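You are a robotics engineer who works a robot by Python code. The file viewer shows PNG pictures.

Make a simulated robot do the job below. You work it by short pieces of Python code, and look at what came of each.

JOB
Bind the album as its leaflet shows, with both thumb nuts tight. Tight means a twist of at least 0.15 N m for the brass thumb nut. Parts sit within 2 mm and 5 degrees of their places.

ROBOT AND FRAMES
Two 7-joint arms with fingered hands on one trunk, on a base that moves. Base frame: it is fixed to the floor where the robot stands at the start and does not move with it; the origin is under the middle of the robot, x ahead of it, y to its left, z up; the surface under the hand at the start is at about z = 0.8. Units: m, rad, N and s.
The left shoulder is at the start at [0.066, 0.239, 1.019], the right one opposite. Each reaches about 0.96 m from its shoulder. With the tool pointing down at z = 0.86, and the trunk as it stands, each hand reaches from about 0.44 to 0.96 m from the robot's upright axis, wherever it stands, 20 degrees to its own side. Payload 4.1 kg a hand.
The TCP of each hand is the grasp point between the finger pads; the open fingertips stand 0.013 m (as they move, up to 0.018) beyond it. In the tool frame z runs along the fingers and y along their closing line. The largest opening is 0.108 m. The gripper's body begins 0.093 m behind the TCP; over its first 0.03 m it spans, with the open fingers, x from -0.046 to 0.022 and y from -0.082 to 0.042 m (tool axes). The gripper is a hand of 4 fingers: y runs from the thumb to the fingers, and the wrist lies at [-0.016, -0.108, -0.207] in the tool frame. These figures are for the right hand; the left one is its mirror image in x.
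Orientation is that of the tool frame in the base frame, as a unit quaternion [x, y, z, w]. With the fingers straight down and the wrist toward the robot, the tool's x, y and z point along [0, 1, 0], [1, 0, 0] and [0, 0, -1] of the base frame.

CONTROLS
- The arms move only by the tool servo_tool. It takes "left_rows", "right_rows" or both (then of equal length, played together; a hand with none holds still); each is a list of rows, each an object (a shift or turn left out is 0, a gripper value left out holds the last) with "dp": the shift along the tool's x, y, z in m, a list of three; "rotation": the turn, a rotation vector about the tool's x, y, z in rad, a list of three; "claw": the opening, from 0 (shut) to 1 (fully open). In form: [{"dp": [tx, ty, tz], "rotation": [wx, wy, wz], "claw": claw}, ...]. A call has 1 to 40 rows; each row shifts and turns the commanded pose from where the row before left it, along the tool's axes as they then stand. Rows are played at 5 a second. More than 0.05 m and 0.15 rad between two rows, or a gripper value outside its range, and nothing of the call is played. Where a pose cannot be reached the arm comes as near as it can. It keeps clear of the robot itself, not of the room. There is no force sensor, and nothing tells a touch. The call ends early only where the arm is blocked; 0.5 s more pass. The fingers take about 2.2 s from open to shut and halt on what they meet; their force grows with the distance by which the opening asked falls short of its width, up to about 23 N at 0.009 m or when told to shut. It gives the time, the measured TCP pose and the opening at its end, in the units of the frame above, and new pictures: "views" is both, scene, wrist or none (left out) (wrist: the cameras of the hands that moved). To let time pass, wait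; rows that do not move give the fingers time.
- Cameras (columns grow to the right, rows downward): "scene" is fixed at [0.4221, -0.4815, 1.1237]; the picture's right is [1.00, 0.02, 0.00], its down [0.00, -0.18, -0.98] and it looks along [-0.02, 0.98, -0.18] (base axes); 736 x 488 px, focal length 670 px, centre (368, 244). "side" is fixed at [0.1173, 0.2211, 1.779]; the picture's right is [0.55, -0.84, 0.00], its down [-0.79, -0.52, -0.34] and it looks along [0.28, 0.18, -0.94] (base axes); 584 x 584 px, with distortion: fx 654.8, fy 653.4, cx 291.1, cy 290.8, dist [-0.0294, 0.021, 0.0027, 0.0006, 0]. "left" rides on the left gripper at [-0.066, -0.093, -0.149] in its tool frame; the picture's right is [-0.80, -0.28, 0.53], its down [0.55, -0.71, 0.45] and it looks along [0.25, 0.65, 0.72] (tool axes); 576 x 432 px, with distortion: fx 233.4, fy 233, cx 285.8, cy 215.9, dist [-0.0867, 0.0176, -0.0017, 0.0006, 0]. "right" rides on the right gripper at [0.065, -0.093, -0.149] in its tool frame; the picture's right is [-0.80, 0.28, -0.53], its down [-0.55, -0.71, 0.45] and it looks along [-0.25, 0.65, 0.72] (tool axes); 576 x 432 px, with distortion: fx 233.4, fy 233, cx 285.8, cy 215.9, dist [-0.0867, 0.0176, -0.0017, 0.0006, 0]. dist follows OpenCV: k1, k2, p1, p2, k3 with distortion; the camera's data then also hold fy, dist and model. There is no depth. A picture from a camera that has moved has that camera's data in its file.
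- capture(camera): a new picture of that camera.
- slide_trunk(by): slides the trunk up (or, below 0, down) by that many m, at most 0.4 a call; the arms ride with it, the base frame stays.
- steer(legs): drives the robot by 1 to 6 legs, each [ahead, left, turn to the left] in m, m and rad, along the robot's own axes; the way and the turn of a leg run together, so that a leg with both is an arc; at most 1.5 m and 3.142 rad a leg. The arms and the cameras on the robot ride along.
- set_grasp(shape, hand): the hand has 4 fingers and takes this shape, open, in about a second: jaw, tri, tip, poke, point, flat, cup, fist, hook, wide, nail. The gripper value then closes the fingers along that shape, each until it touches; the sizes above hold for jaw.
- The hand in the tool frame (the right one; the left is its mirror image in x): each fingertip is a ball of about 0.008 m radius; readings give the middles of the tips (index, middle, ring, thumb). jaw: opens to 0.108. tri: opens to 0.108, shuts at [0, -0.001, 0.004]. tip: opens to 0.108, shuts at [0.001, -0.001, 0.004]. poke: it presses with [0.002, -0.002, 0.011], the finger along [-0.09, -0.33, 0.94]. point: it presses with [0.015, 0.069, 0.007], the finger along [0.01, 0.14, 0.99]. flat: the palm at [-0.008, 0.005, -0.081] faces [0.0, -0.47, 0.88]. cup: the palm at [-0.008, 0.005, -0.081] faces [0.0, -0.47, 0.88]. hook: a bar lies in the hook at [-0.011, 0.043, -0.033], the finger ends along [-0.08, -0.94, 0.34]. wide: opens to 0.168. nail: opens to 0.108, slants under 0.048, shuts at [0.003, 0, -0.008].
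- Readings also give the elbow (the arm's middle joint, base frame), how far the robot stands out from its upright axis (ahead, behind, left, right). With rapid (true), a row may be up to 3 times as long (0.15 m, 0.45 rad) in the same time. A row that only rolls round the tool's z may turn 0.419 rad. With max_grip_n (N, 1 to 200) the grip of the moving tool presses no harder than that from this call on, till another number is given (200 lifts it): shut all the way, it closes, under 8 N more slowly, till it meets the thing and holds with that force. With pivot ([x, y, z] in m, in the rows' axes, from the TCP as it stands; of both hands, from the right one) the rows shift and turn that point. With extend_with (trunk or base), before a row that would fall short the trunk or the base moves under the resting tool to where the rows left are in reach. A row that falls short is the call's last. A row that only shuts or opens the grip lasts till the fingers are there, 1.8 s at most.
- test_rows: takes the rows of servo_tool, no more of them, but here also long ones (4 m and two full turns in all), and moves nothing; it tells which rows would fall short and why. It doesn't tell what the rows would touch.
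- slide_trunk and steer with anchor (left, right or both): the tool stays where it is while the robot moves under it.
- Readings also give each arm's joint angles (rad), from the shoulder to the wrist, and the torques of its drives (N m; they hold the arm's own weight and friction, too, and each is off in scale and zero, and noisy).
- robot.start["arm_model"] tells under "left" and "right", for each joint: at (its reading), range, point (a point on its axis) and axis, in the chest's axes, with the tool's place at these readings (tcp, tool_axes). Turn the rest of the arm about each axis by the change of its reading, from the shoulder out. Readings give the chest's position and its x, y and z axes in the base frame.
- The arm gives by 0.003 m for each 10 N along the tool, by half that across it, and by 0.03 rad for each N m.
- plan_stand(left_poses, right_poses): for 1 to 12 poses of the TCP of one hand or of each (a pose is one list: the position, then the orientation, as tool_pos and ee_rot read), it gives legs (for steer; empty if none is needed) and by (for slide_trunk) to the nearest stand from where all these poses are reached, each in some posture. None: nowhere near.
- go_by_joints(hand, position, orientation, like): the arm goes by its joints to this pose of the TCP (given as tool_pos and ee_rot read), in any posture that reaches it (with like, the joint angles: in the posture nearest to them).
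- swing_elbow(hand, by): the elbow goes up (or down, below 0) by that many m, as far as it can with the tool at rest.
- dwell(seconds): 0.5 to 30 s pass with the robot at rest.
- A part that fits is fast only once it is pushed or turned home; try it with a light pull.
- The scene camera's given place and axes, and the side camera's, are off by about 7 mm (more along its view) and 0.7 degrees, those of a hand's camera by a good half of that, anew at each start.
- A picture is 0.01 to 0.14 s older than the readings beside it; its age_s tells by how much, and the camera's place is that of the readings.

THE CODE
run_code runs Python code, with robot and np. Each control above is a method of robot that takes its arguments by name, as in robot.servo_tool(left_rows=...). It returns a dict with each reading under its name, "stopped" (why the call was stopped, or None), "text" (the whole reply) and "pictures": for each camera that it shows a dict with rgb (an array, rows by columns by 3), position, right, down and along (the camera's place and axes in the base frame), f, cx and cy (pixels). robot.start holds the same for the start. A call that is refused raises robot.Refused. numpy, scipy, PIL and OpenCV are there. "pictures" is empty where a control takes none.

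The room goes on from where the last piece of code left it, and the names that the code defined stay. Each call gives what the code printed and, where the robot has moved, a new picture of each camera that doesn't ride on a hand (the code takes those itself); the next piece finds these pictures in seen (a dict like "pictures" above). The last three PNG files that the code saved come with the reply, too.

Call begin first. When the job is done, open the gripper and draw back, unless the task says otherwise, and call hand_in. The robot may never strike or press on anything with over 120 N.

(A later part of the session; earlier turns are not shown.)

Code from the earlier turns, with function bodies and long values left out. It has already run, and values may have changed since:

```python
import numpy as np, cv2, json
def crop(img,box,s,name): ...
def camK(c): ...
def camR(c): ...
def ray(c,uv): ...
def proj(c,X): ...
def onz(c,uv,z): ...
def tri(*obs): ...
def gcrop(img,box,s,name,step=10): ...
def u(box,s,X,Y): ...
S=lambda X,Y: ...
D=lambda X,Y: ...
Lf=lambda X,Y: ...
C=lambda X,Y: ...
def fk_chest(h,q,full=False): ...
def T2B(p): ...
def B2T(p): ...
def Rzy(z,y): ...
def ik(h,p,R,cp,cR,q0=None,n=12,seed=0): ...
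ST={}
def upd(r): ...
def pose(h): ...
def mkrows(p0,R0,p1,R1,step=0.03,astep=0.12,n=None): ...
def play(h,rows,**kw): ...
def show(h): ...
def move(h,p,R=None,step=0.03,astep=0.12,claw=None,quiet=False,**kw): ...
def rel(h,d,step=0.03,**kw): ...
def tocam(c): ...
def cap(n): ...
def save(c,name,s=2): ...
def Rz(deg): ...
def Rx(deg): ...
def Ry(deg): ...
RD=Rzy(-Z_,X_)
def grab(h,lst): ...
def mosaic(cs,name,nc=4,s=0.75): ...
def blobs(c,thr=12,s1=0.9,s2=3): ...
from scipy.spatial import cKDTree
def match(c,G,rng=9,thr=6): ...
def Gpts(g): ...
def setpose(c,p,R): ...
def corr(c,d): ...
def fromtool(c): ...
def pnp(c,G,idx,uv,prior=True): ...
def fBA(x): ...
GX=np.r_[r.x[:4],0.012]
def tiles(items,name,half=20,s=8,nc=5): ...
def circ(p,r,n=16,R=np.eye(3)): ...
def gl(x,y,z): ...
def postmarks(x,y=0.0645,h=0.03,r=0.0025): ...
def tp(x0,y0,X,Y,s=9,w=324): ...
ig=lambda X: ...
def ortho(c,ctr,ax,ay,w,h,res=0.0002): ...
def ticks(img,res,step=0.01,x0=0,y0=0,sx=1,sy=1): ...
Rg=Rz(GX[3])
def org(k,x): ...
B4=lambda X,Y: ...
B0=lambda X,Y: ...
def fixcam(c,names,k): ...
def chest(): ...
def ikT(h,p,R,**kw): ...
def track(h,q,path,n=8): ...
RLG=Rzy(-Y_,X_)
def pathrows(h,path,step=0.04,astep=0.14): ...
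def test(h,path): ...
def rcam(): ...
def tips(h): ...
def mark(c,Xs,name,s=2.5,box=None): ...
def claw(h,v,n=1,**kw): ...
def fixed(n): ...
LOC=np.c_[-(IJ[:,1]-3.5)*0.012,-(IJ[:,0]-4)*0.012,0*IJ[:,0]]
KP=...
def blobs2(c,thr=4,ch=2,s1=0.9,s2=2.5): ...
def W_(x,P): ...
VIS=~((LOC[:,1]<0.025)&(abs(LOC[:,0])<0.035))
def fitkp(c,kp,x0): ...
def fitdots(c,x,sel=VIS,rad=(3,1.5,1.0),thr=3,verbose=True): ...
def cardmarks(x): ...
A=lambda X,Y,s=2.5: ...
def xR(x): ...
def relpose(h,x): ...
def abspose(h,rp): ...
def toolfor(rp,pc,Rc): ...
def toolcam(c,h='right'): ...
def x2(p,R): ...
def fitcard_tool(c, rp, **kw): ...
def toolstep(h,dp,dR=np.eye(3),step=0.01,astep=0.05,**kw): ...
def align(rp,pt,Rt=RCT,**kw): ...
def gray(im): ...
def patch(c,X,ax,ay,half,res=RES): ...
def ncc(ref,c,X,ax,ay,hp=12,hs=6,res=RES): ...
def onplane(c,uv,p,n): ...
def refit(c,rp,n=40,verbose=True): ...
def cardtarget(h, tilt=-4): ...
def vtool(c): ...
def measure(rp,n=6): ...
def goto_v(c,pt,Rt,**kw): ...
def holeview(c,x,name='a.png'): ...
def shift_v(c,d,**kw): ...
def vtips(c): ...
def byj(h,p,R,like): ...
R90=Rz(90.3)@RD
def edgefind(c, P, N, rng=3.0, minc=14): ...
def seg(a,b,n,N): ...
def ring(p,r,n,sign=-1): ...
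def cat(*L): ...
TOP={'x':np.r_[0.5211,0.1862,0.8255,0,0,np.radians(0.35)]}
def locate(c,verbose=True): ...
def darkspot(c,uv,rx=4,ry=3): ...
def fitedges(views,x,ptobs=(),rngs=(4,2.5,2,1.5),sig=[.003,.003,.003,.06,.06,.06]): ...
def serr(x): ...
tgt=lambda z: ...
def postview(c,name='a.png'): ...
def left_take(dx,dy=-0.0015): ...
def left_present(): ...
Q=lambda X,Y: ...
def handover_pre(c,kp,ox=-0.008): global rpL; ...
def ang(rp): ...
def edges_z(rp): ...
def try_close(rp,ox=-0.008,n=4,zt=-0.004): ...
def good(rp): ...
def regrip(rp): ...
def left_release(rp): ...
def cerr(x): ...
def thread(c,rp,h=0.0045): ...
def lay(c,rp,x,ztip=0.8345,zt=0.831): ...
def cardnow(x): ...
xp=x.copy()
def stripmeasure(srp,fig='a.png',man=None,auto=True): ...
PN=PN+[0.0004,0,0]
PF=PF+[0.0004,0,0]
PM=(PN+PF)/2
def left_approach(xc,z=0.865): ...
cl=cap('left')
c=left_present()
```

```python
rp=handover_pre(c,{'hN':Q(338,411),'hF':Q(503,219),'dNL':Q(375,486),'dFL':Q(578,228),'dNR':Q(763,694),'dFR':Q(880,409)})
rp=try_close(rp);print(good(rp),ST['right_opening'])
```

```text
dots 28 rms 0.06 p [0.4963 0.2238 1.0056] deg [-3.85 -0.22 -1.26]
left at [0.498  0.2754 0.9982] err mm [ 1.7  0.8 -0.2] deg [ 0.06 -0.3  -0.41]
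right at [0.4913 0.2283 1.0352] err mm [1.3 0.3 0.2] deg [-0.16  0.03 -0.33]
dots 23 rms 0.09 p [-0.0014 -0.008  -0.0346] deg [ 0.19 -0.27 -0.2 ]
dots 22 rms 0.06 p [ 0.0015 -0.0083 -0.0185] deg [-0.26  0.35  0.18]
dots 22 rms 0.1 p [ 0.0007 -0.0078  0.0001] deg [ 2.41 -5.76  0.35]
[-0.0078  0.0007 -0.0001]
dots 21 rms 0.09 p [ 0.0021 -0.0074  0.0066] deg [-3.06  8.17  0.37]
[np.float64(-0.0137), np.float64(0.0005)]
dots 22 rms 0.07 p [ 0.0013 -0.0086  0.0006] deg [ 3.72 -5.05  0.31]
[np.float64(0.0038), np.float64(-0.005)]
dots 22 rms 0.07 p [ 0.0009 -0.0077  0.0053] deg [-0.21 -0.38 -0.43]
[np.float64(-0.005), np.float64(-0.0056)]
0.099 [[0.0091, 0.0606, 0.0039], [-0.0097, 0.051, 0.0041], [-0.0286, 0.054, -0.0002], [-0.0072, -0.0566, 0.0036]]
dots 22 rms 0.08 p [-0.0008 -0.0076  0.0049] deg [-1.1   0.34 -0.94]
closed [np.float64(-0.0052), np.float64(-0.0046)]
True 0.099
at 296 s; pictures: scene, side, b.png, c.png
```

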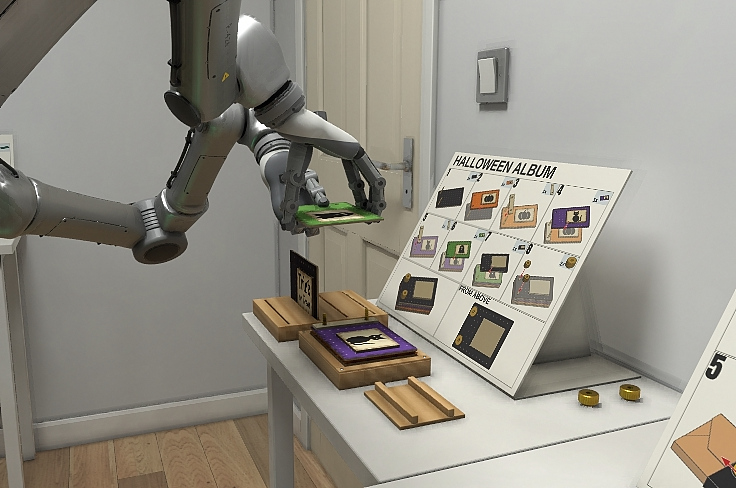

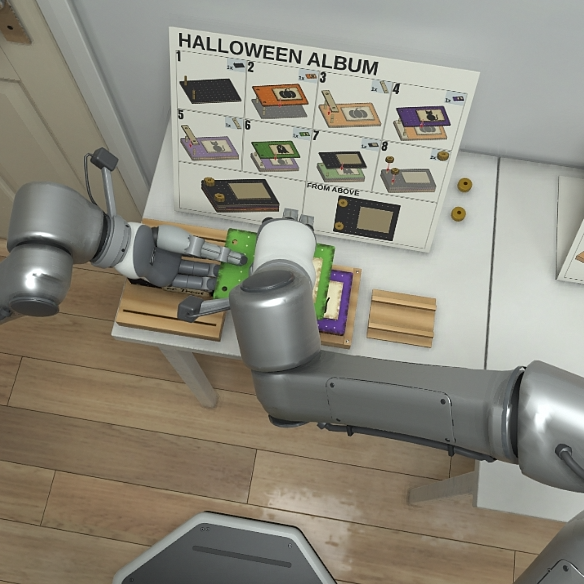

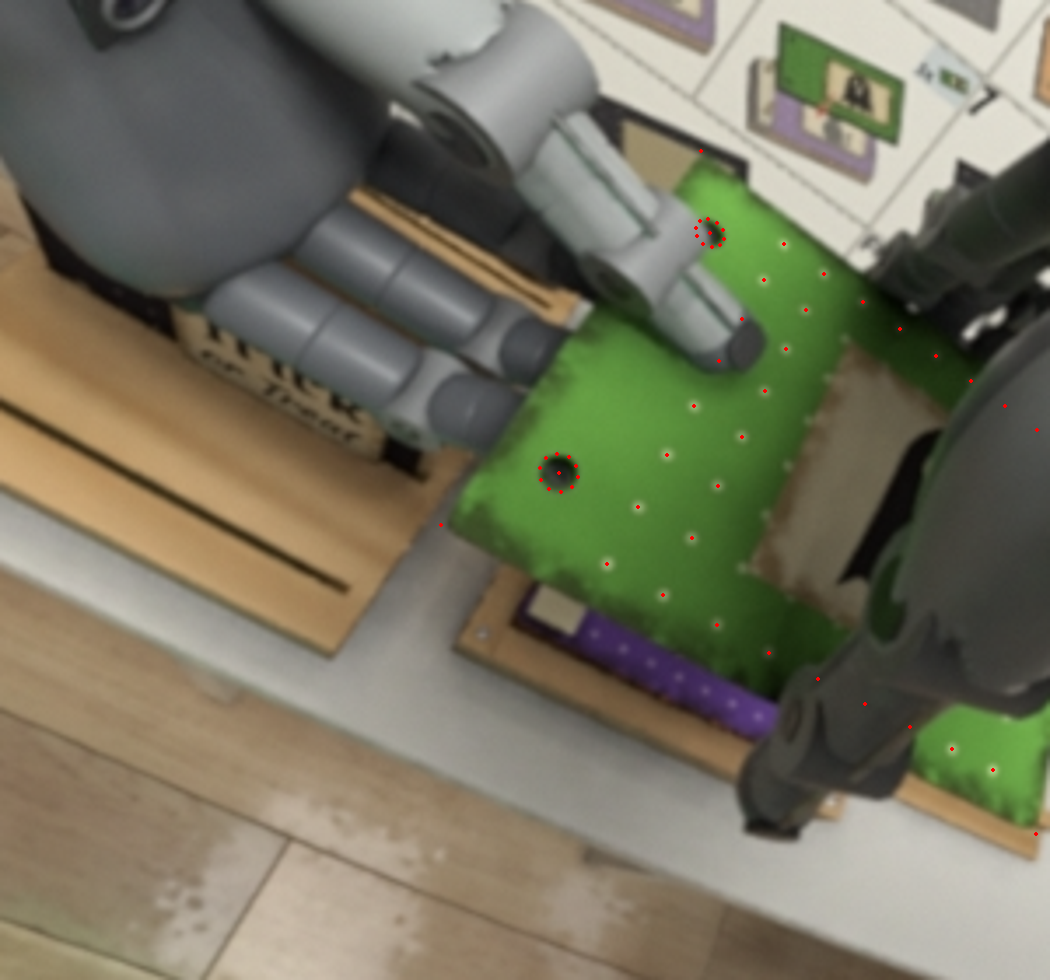

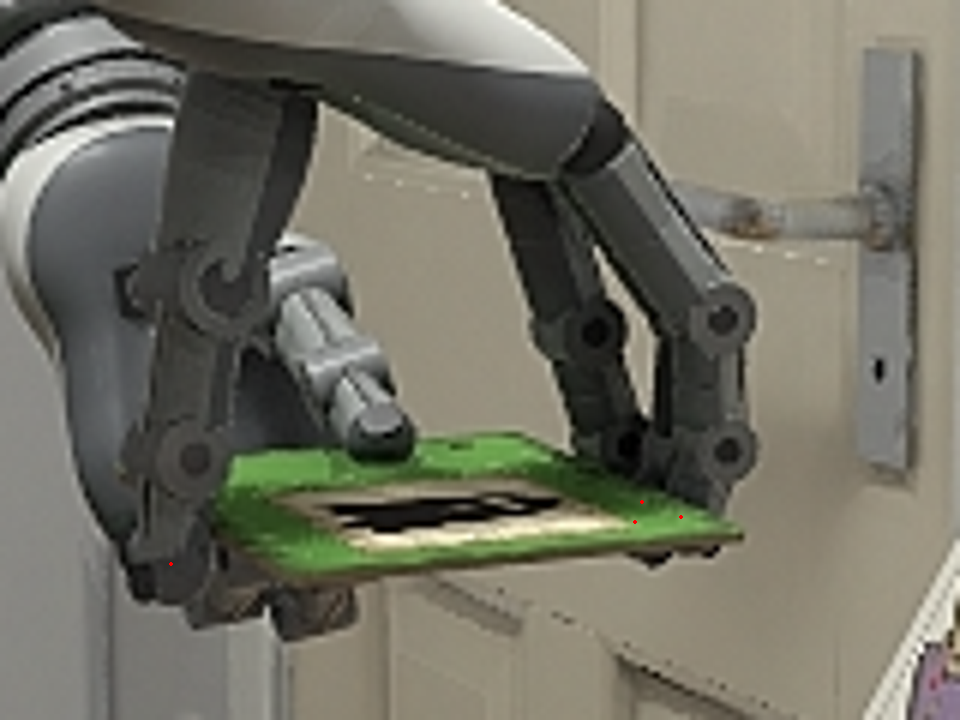

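```python
rp=left_release(rp)
move('right',*toolfor(rp,*cardtarget(0.05)),step=0.015,astep=0.04)
c=rcam();rp,ca,xa=refit(c,rp,12)
move('right',*toolfor(rp,*cardtarget(0.014)),step=0.01)
c,rp,x=measure(rp,10)
holeview(c,x);mark(c,cardmarks(x),'b.png',3,(40,120,340,400))
```

```text
dots 20 rms 0.06 p [-0.001  -0.0076  0.0039] deg [-14.25  -2.01   0.21]
dots 24 rms 0.05 p [ 0.0014 -0.0071  0.0054] deg [-20.34  -5.08  -0.08]
dots 24 rms 0.06 p [ 0.0008 -0.0072  0.0053] deg [-21.78  -4.64   0.1 ]
[np.float64(-0.0013), np.float64(-0.0092)]
right at [0.5244 0.1946 0.9042] err mm [ 3.4 -0.9  0.5] deg [ 0.24 -0.3   0.21]
dots 24 rms 0.07 p [ 0.001  -0.007   0.0061] deg [-19.04  -4.95   0.11]
right at [0.5199 0.1952 0.8668] err mm [-0.8 -0.3  0.3] deg [-0.03  0.21  0.14]
locate n 75 near 0 dots 0 rms 0.04 shift [ 0.6 -0.7 -0.3] [-0.03 -0.21  0.02]
dots 24 rms 0.06 p [ 0.0011 -0.0069  0.0061] deg [-19.04  -4.9    0.29]
 hN-PN [-0.83 -1.24 14.21] hF-PF [-0.84 -0.96 13.77] deg [-3.9  0.4  0.6]
at 305 s; pictures: scene, side, a.png, b.png
```

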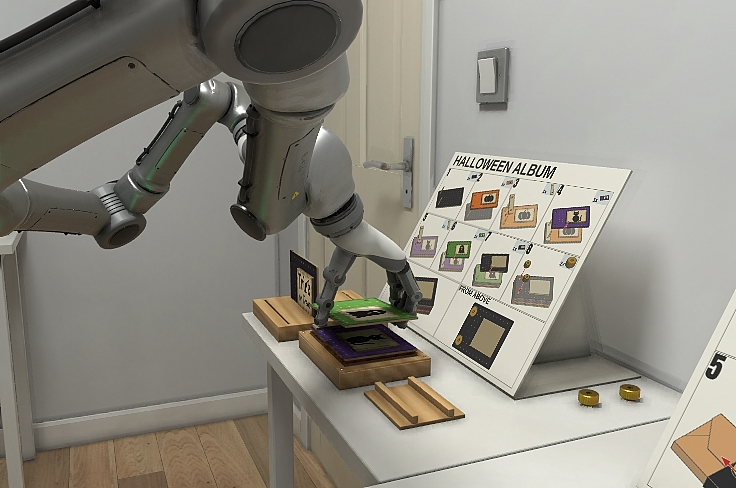

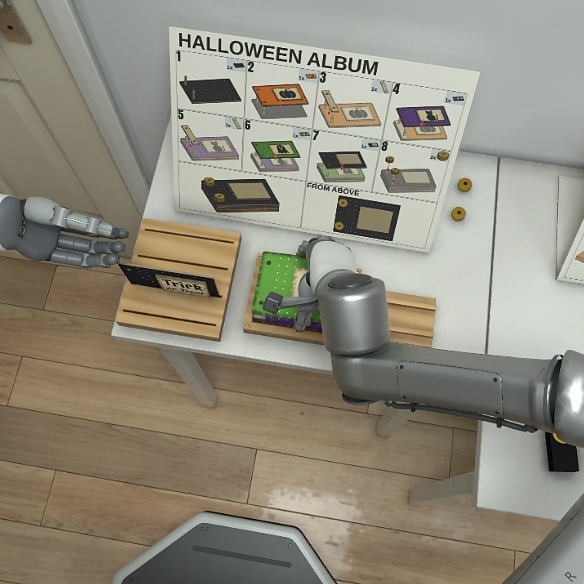

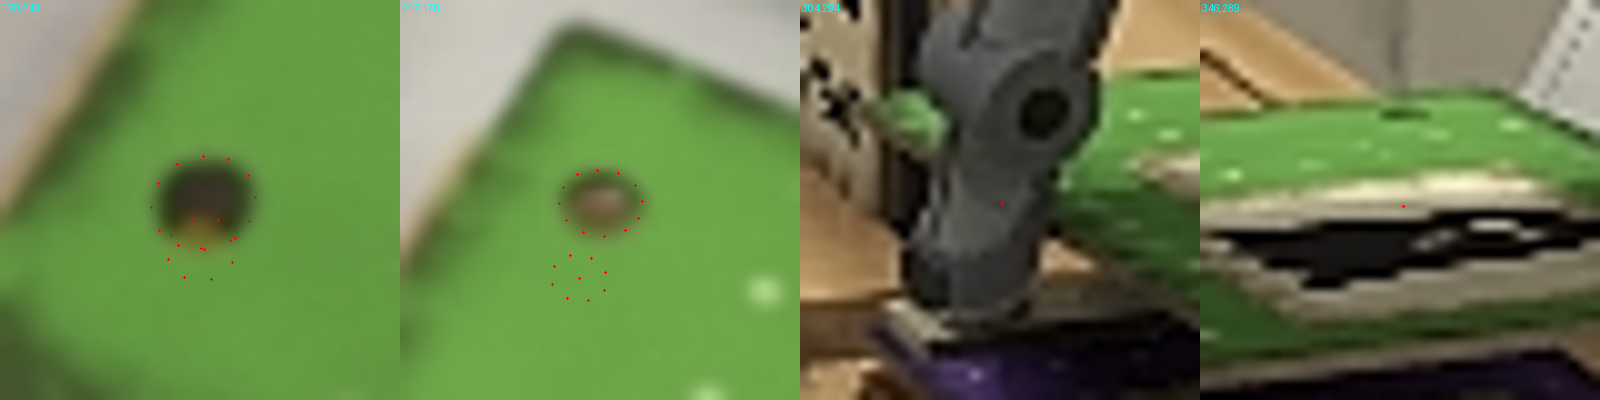

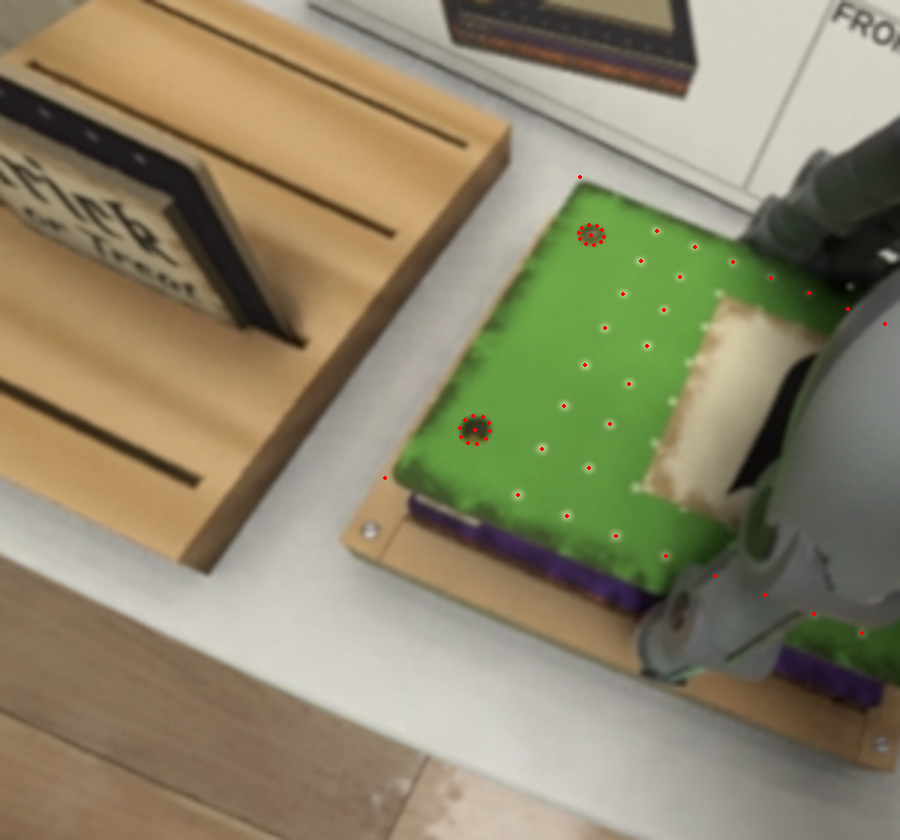

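```python
print(vtips(c))
def thread(c,rp,h=0.0045,tilt=-4.5):
    for i in range(5):
        goto_v(c,*toolfor(rp,*cardtarget(h,tilt)))
        c,rp,x=measure(rp)
        if cerr(x)<0.0006:break
    holeview(c,x,'a.png');print(vtips(c))
    if cerr(x)<0.0006:
        e=W_(x,[0,0.064,0])[0]-PM
        shift_v(c,[-e[0]*.6,-e[1]*.6,-e[2]-0.002],step=0.0015)
        c,rp,x=measure(rp,12);holeview(c,x,'b.png');print(vtips(c))
    return c,rp,x
c,rp,x=thread(c,rp,0.0045,-7)
```

```text
[[0.577  0.2045 0.8599]
 [0.5678 0.1868 0.8555]
 [0.5706 0.1681 0.8547]
 [0.4645 0.1882 0.8669]]
locate n 70 near 0 dots 0 rms 0.04 shift [-0.1 -1.1  0.5] [-0.01 -0.06  0.03]
dots 24 rms 0.07 p [ 0.0011 -0.0069  0.006 ] deg [-19.19  -5.01   0.29]
 hN-PN [-0.22  0.51  3.44] hF-PF [-0.22  0.34  3.94] deg [-7.3 -0.5  0.2]
[[0.5774 0.2054 0.8531]
 [0.5681 0.1875 0.8496]
 [0.5707 0.1688 0.85  ]
 [0.4646 0.1903 0.8596]]
locate n 67 near 0 dots 0 rms 0.04 shift [ 0.1 -1.  -0.5] [-0.09 -0.16 -0.01]
dots 22 rms 0.04 p [ 0.0009 -0.0069  0.0067] deg [-17.59  -4.52   0.34]
 hN-PN [-0.21 -0.21  0.68] hF-PF [-0.21 -0.28  0.61] deg [-5.7  0.1  0.3]
[[0.5776 0.2047 0.8476]
 [0.5677 0.1863 0.8443]
 [0.5703 0.1683 0.8431]
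 [0.4649 0.1898 0.8544]]
at 307 s; pictures: scene, side, a.png, b.png
```

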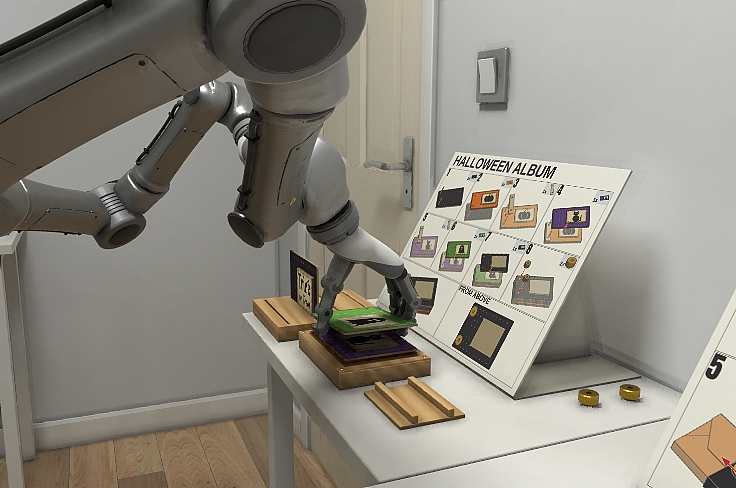

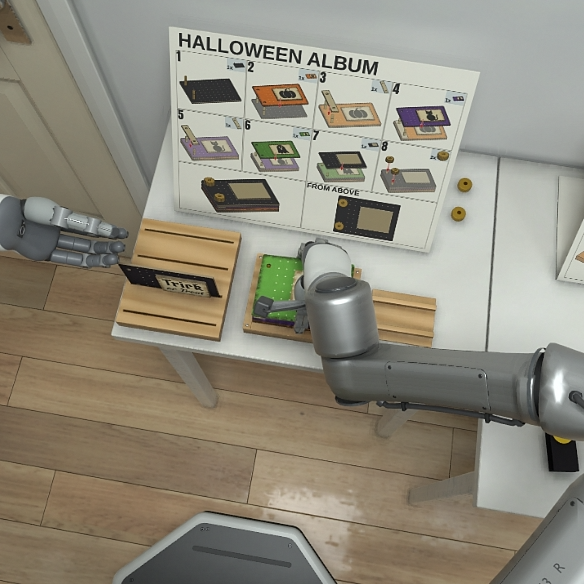

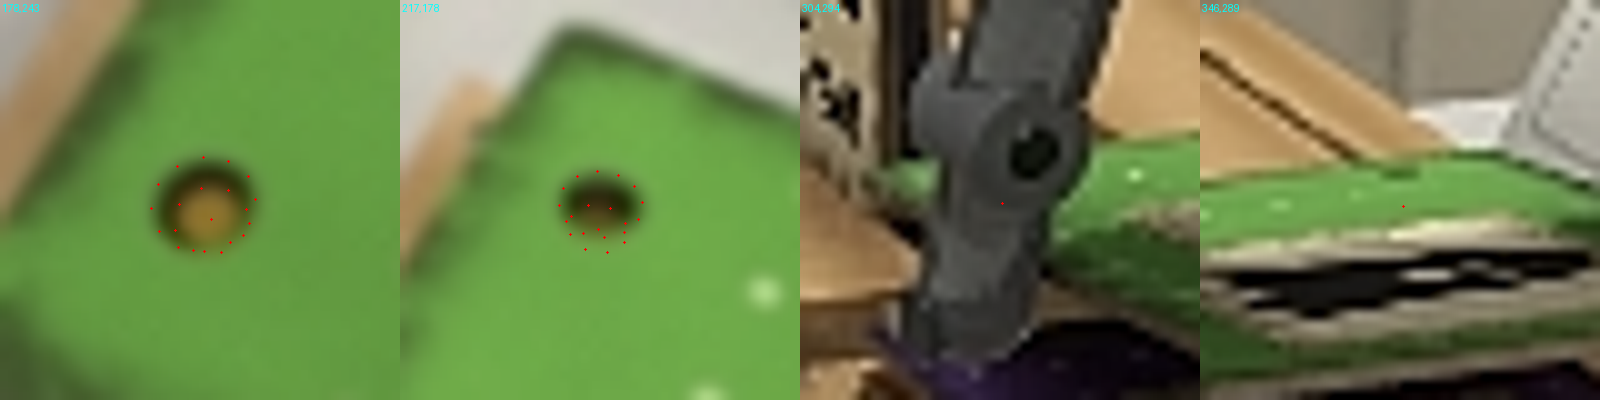

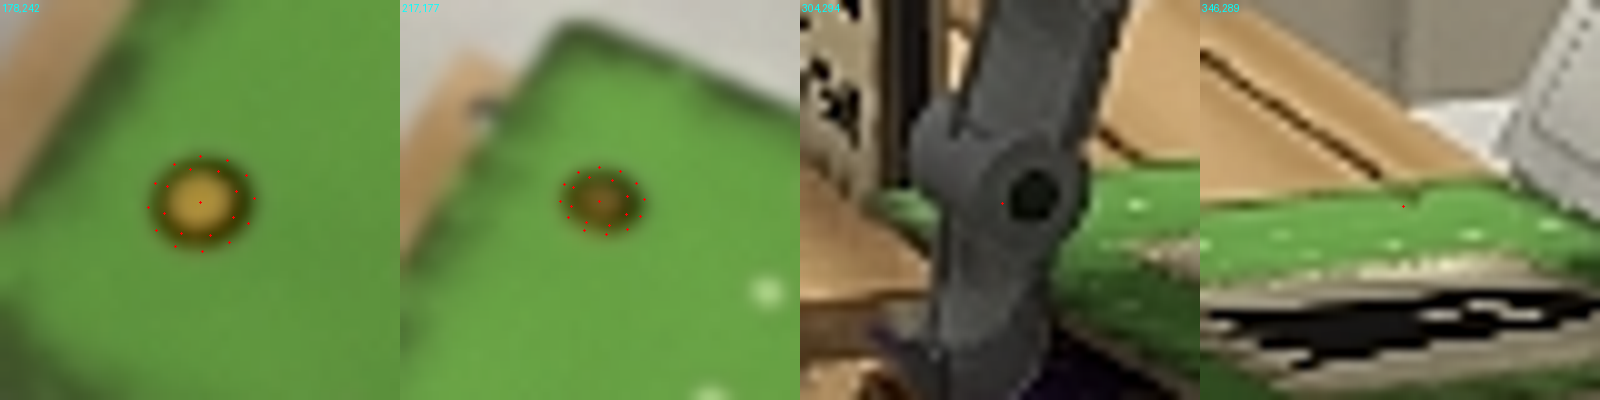

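```python
def tips_at(pt,Rt): return np.array(ST['right_fingertips'])@Rt.T+pt
for h,t in[(-0.002,-7.5),(-0.005,-9.5)]:
    pt,Rt=toolfor(rp,*cardtarget(h,t));print('tips',tips_at(pt,Rt)[:,2])
    goto_v(c,pt,Rt,step=0.0015,astep=0.015)
    c,rp,x=measure(rp,12);print(vtips(c)[:,2])
holeview(c,x,'b.png')
```

```text
tips [0.8464 0.8437 0.8431 0.8535]
locate n 66 near 0 dots 0 rms 0.05 shift [ 0.2 -0.5 -0.2] [-0.04 -0.17  0.04]
dots 23 rms 0.1 p [ 0.0009 -0.0066  0.0066] deg [-18.64  -4.92   0.57]
 hN-PN [-0.67 -0.52 -3.37] hF-PF [-0.67 -0.26 -3.14] deg [-8.3 -0.2  0.5]
[0.8461 0.8433 0.844  0.8535]
tips [0.845  0.8427 0.8438 0.8532]
locate n 66 near 0 dots 0 rms 0.05 shift [ 0.6 -1.   0. ] [ 0.02 -0.15  0.11]
dots 23 rms 0.09 p [ 0.001  -0.0068  0.0065] deg [-18.48  -4.88   0.43]
 hN-PN [ 0.17  0.25 -5.3 ] hF-PF [ 0.17  0.31 -4.93] deg [-9.5 -0.4  0.4]
[0.8454 0.843  0.8441 0.8528]
at 310 s; pictures: scene, side, b.png
```

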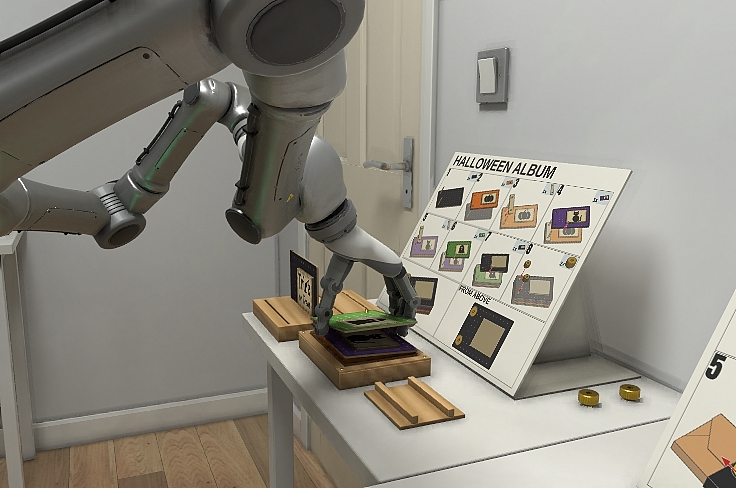

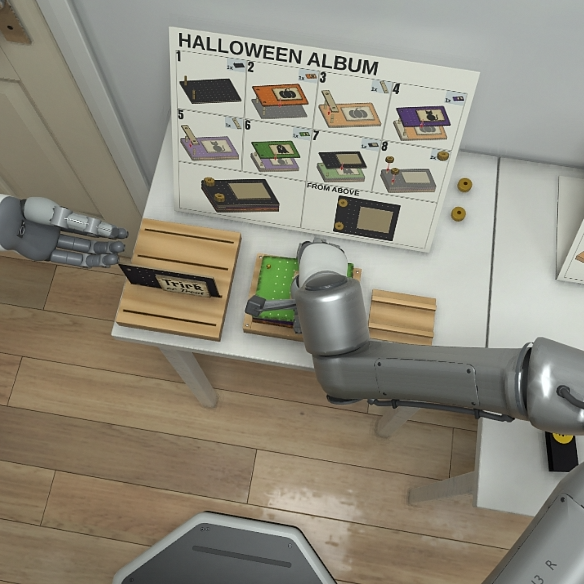

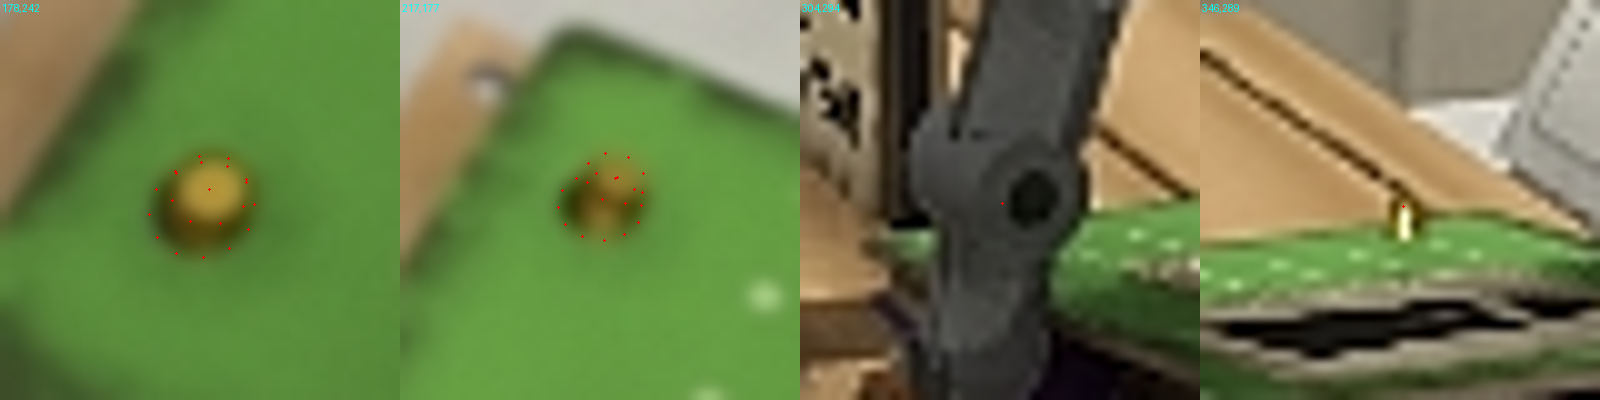

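```python
shift_v(c,[0,0,-0.0012]);claw('right',1.0);claw('right',1.0,4)
c=locate(rcam());print(vtips(c))
mark(c,[PN,PF],'b.png',3.5,(40,120,340,400));mark(fixed('scene'),[PN,PF],'c.png',7,(285,270,440,400))
```

```text
locate n 65 near 0 dots 0 rms 0.05 shift [0.  0.9 0.6] [ 0.09 -0.13  0.  ]
[[0.5824 0.2053 0.8444]
 [0.5822 0.1861 0.8409]
 [0.5823 0.1691 0.8419]
 [0.4592 0.1891 0.8534]]
at 313 s; pictures: scene, side, b.png, c.png
```

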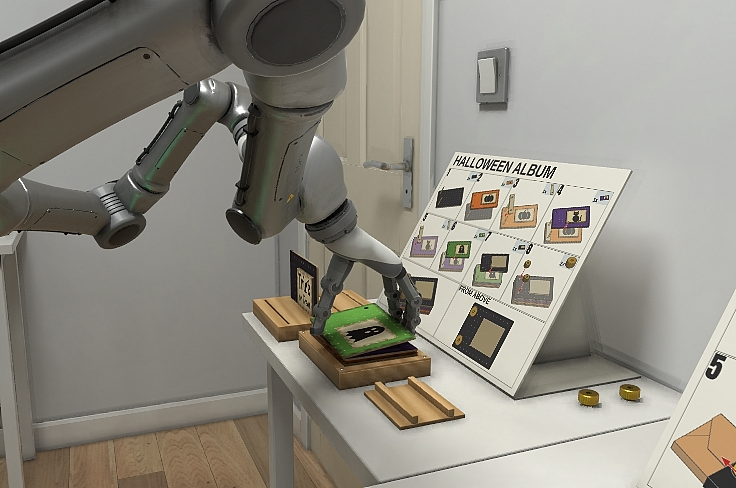

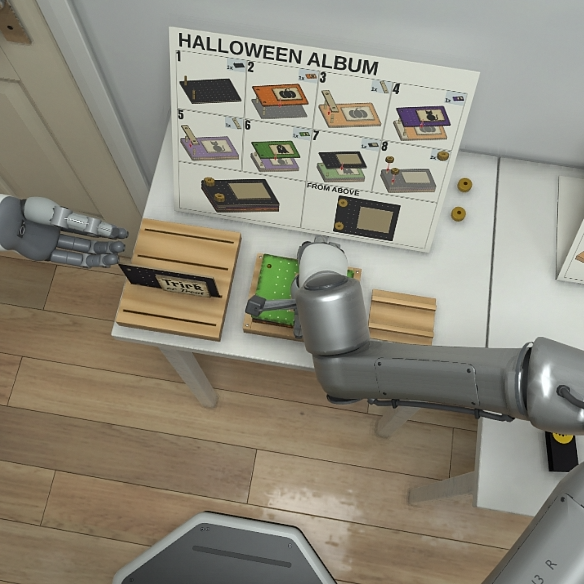

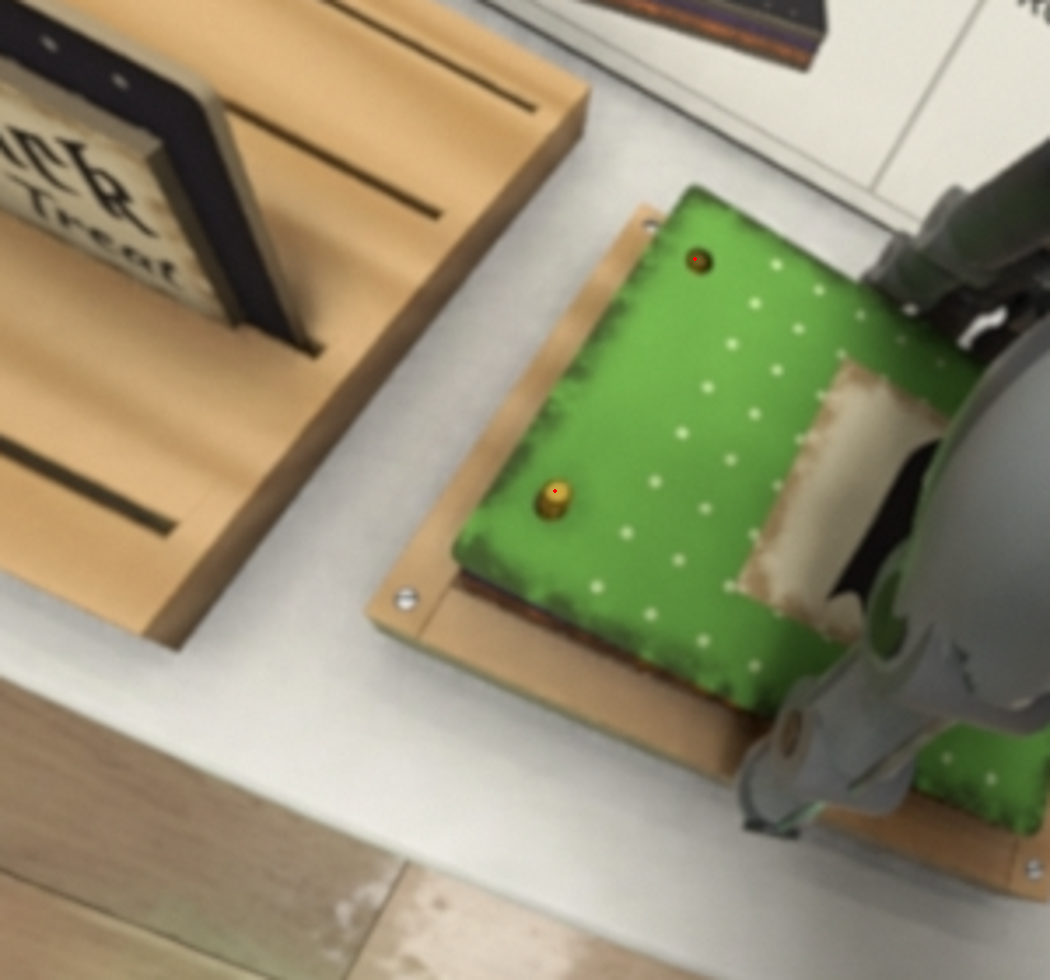

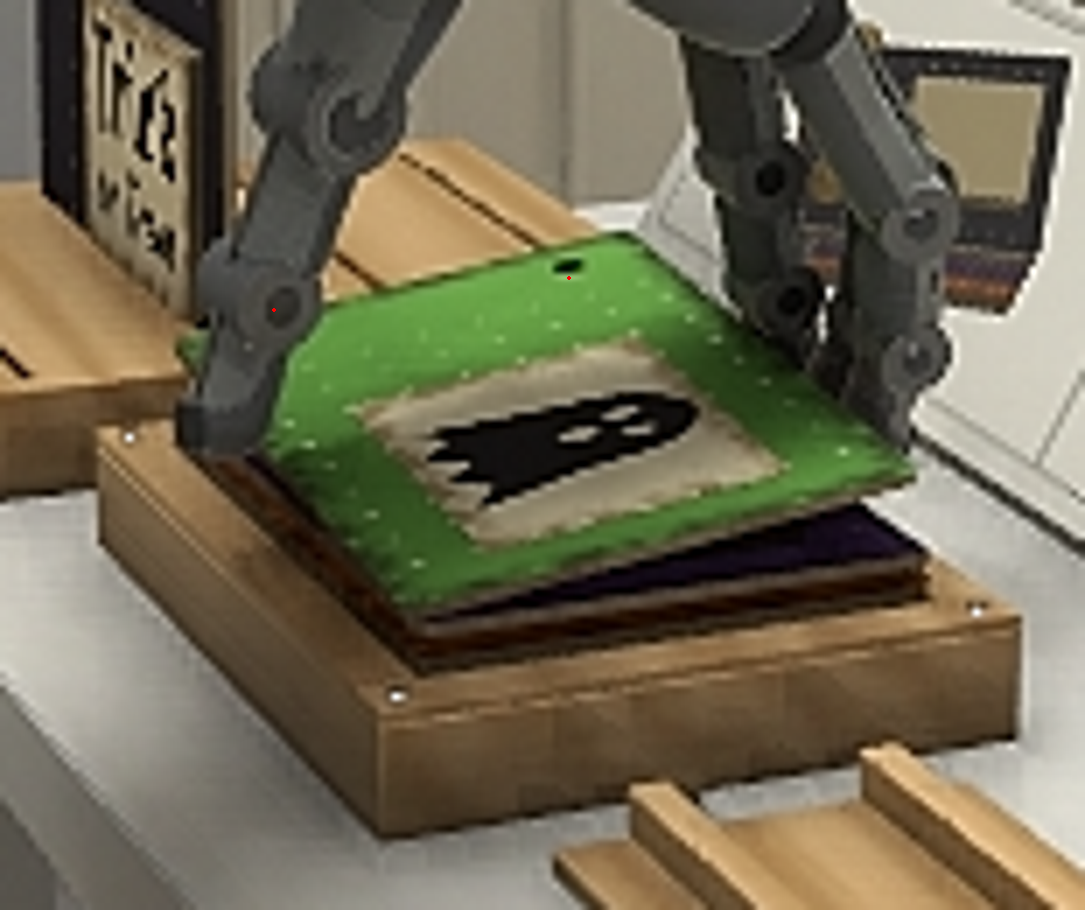

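```python
Q2=lambda X,Y:u((40,120),3.5,X,Y)
x=fitkp(c,{'hF':Q2(698,260),'dNL':Q2(597,586),'dFL':Q2(776,264),'dNR':Q2(991,778),'FL':Q2(693,182)},x);x=fitdots(c,x)
print((W_(x,KP['hN'])[0]-PN)*1e3,(W_(x,KP['hF'])[0]-PF)*1e3)
print(W_(x,[KP[k] for k in('NL','FL','FR','NR')]))
print('tips in card frame',(vtips(c)-x[:3])@xR(x))
holeview(c,x,'a.png')
```

```text
dots 23 rms 0.05 p [0.5202 0.1865 0.8455] deg [ 3.53 -8.06 -0.91]
[-0.5615  0.2149 -7.0085] [-1.2006 -1.4497  1.9277]
[[0.4716 0.2633 0.8432]
 [0.5706 0.2613 0.8572]
 [0.569  0.1216 0.8485]
 [0.47   0.1236 0.8345]]
tips in card frame [[ 0.0611  0.0194 -0.011 ]
 [ 0.0607  0.0001 -0.0132]
 [ 0.0613 -0.0168 -0.0113]
 [-0.0594  0.0024  0.0163]]
at 313 s; pictures: a.png
```

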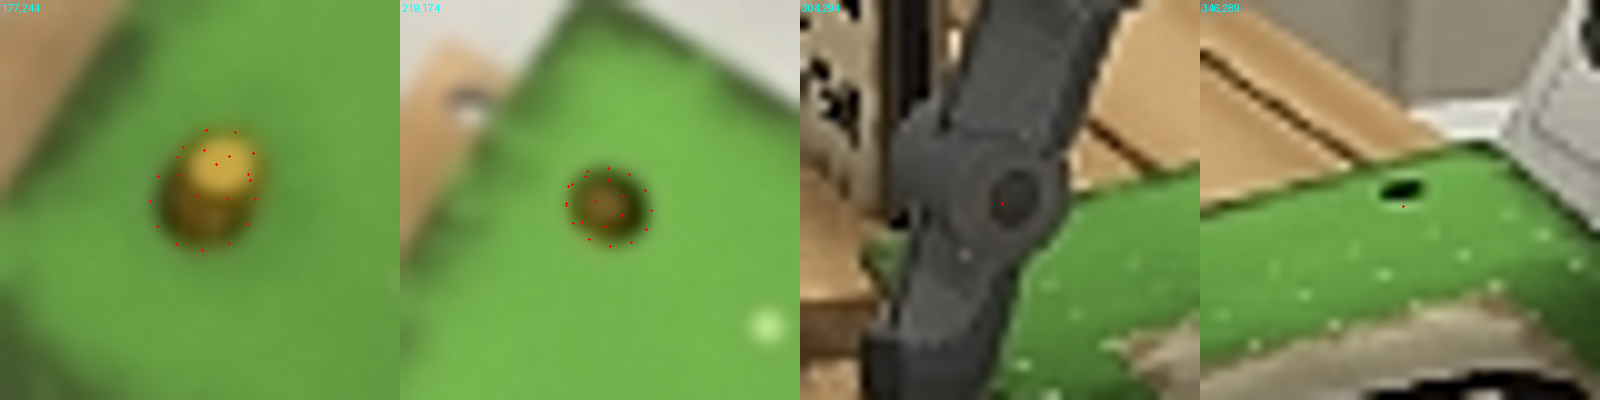

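```python
def gnow(x):
    c=locate(rcam(),False)
    try: x=fitdots(c,x,rad=(4,2,1),verbose=False)
    except Exception as e: print(e)
    d,_=cKDTree(blobs2(c,3)).query(proj(c,W_(x,LOC[VIS])))
    print('n',(d<0.6).sum(),'hN',((W_(x,KP['hN'])[0]-PN)*1e3).round(1),'hF',((W_(x,KP['hF'])[0]-PF)*1e3).round(1),'deg',np.degrees(x[3:]).round(1),'thumb',vtips(c)[3]);return c,x
shift_v(c,[0.002,0,0]);c,x=gnow(x)
shift_v(c,[0,0,0.025],step=0.005);c,x=gnow(x)
Rn=Rg@Ry(-12)@RD;th=np.array(ST['right_fingertips'][3])
goto_v(c,np.array([0.458,0.185,0.870])-Rn@th,Rn,step=0.007);c,x=gnow(x)
goto_v(c,np.array([0.459,0.185,0.8405])-Rn@th,Rn,step=0.005);c,x=gnow(x)
print(vtips(c))
mark(fixed('scene'),[PN,PF],'c.png',7,(285,270,440,400))
```

```text
n 23 hN [-0.6  0.3 -7. ] hF [-1.2 -1.4  1.9] deg [ 3.6 -8.  -0.9] thumb [0.4608 0.1886 0.8524]
n 24 hN [-0.7  0.5 -6.6] hF [-1.3 -1.3  2.2] deg [ 3.6 -8.  -1. ] thumb [0.4612 0.19   0.8777]
n 24 hN [-0.8  0.3 -6.3] hF [-1.4 -1.4  2.3] deg [ 3.7 -7.8 -0.9] thumb [0.4572 0.1843 0.8714]
n 24 hN [-0.7  0.2 -6.4] hF [-1.3 -1.4  2.2] deg [ 3.7 -7.8 -0.9] thumb [0.4587 0.1856 0.8394]
[[0.5788 0.2027 0.8631]
 [0.58   0.1829 0.863 ]
 [0.5795 0.1663 0.8665]
 [0.4587 0.1856 0.8394]]
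at 318 s; pictures: scene, side, c.png
```

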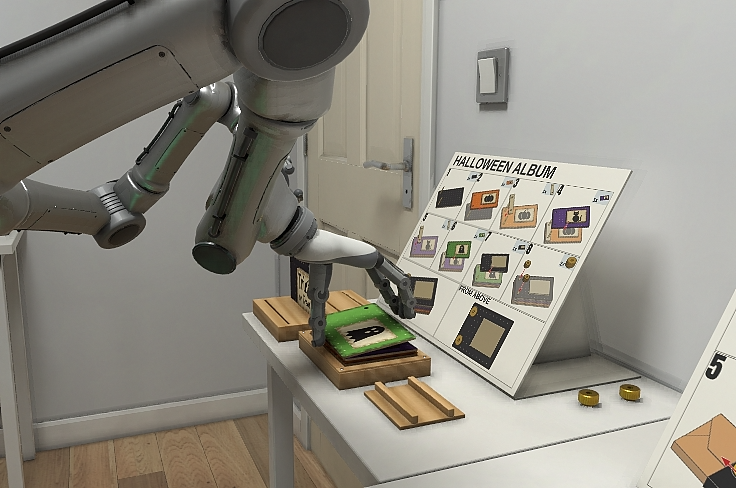

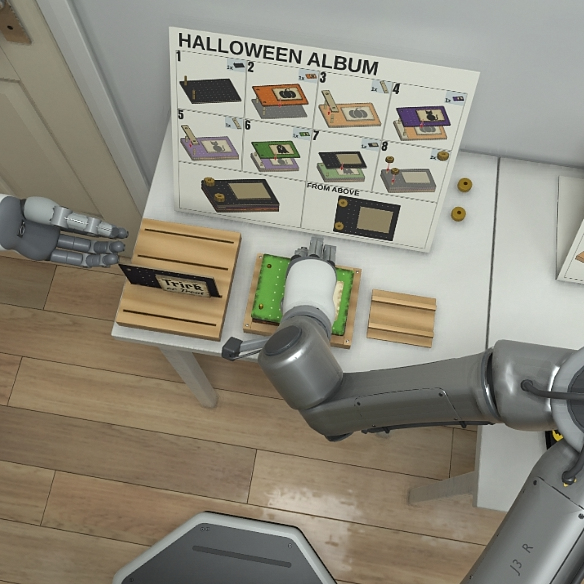

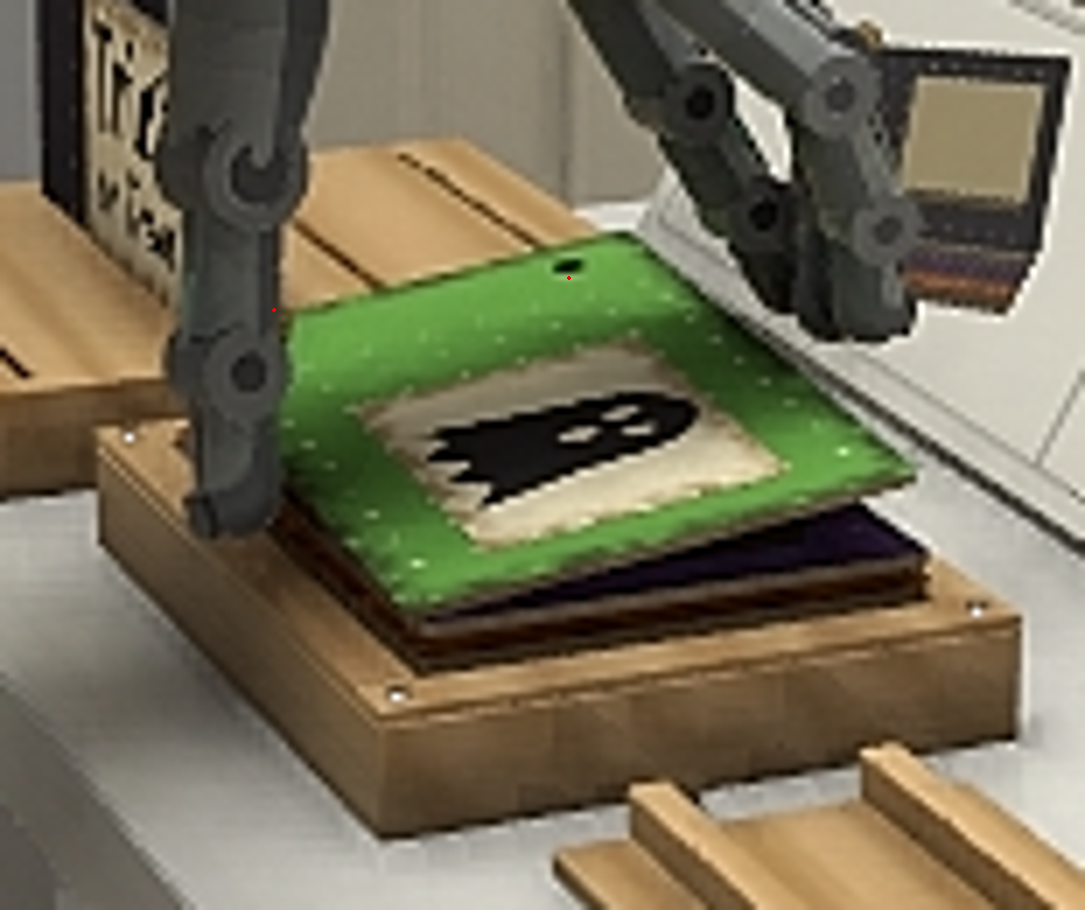

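```python
xflat=x2(GX[:3]+[0,0,0.015],Rg)
def nfit(c,x):
    d,_=cKDTree(blobs2(c,3)).query(proj(c,W_(x,LOC[VIS])));return (d<0.6).sum()
for i in range(9):
    shift_v(c,[0.0007,0,0]);c,xn=gnow(x.copy())
    if nfit(c,xn)<17 or (W_(xn,KP['hF'])[0]-PF)[2]<-0.001 or (W_(xn,KP['hF'])[0]-PF)[1]>0.0003: x=xn;break
    x=xn
mark(fixed('scene'),[PN,PF],'c.png',7,(285,270,440,400));holeview(c,x)
```

```text
n 25 hN [-0.8  0.5 -6.4] hF [-1.4 -1.3  2.2] deg [ 3.7 -7.7 -1. ] thumb [0.4594 0.1858 0.8396]
n 24 hN [-0.6  0.3 -6.7] hF [-1.2 -1.4  2. ] deg [ 3.7 -7.8 -0.9] thumb [0.4606 0.1854 0.8394]
n 24 hN [-0.7  0.5 -6.5] hF [-1.3 -1.2  2.2] deg [ 3.6 -7.8 -1. ] thumb [0.461  0.1857 0.8398]
n 24 hN [-0.8  0.3 -6.3] hF [-1.4 -1.4  2.3] deg [ 3.6 -7.8 -0.9] thumb [0.4615 0.1855 0.8402]
n 6 hN [-3.3  0.7 -6.4] hF [-4.1  1.3  3.7] deg [ 2.2 -9.1  1. ] thumb [0.4623 0.1853 0.8401]
at 321 s; pictures: scene, side, c.png, a.png
```

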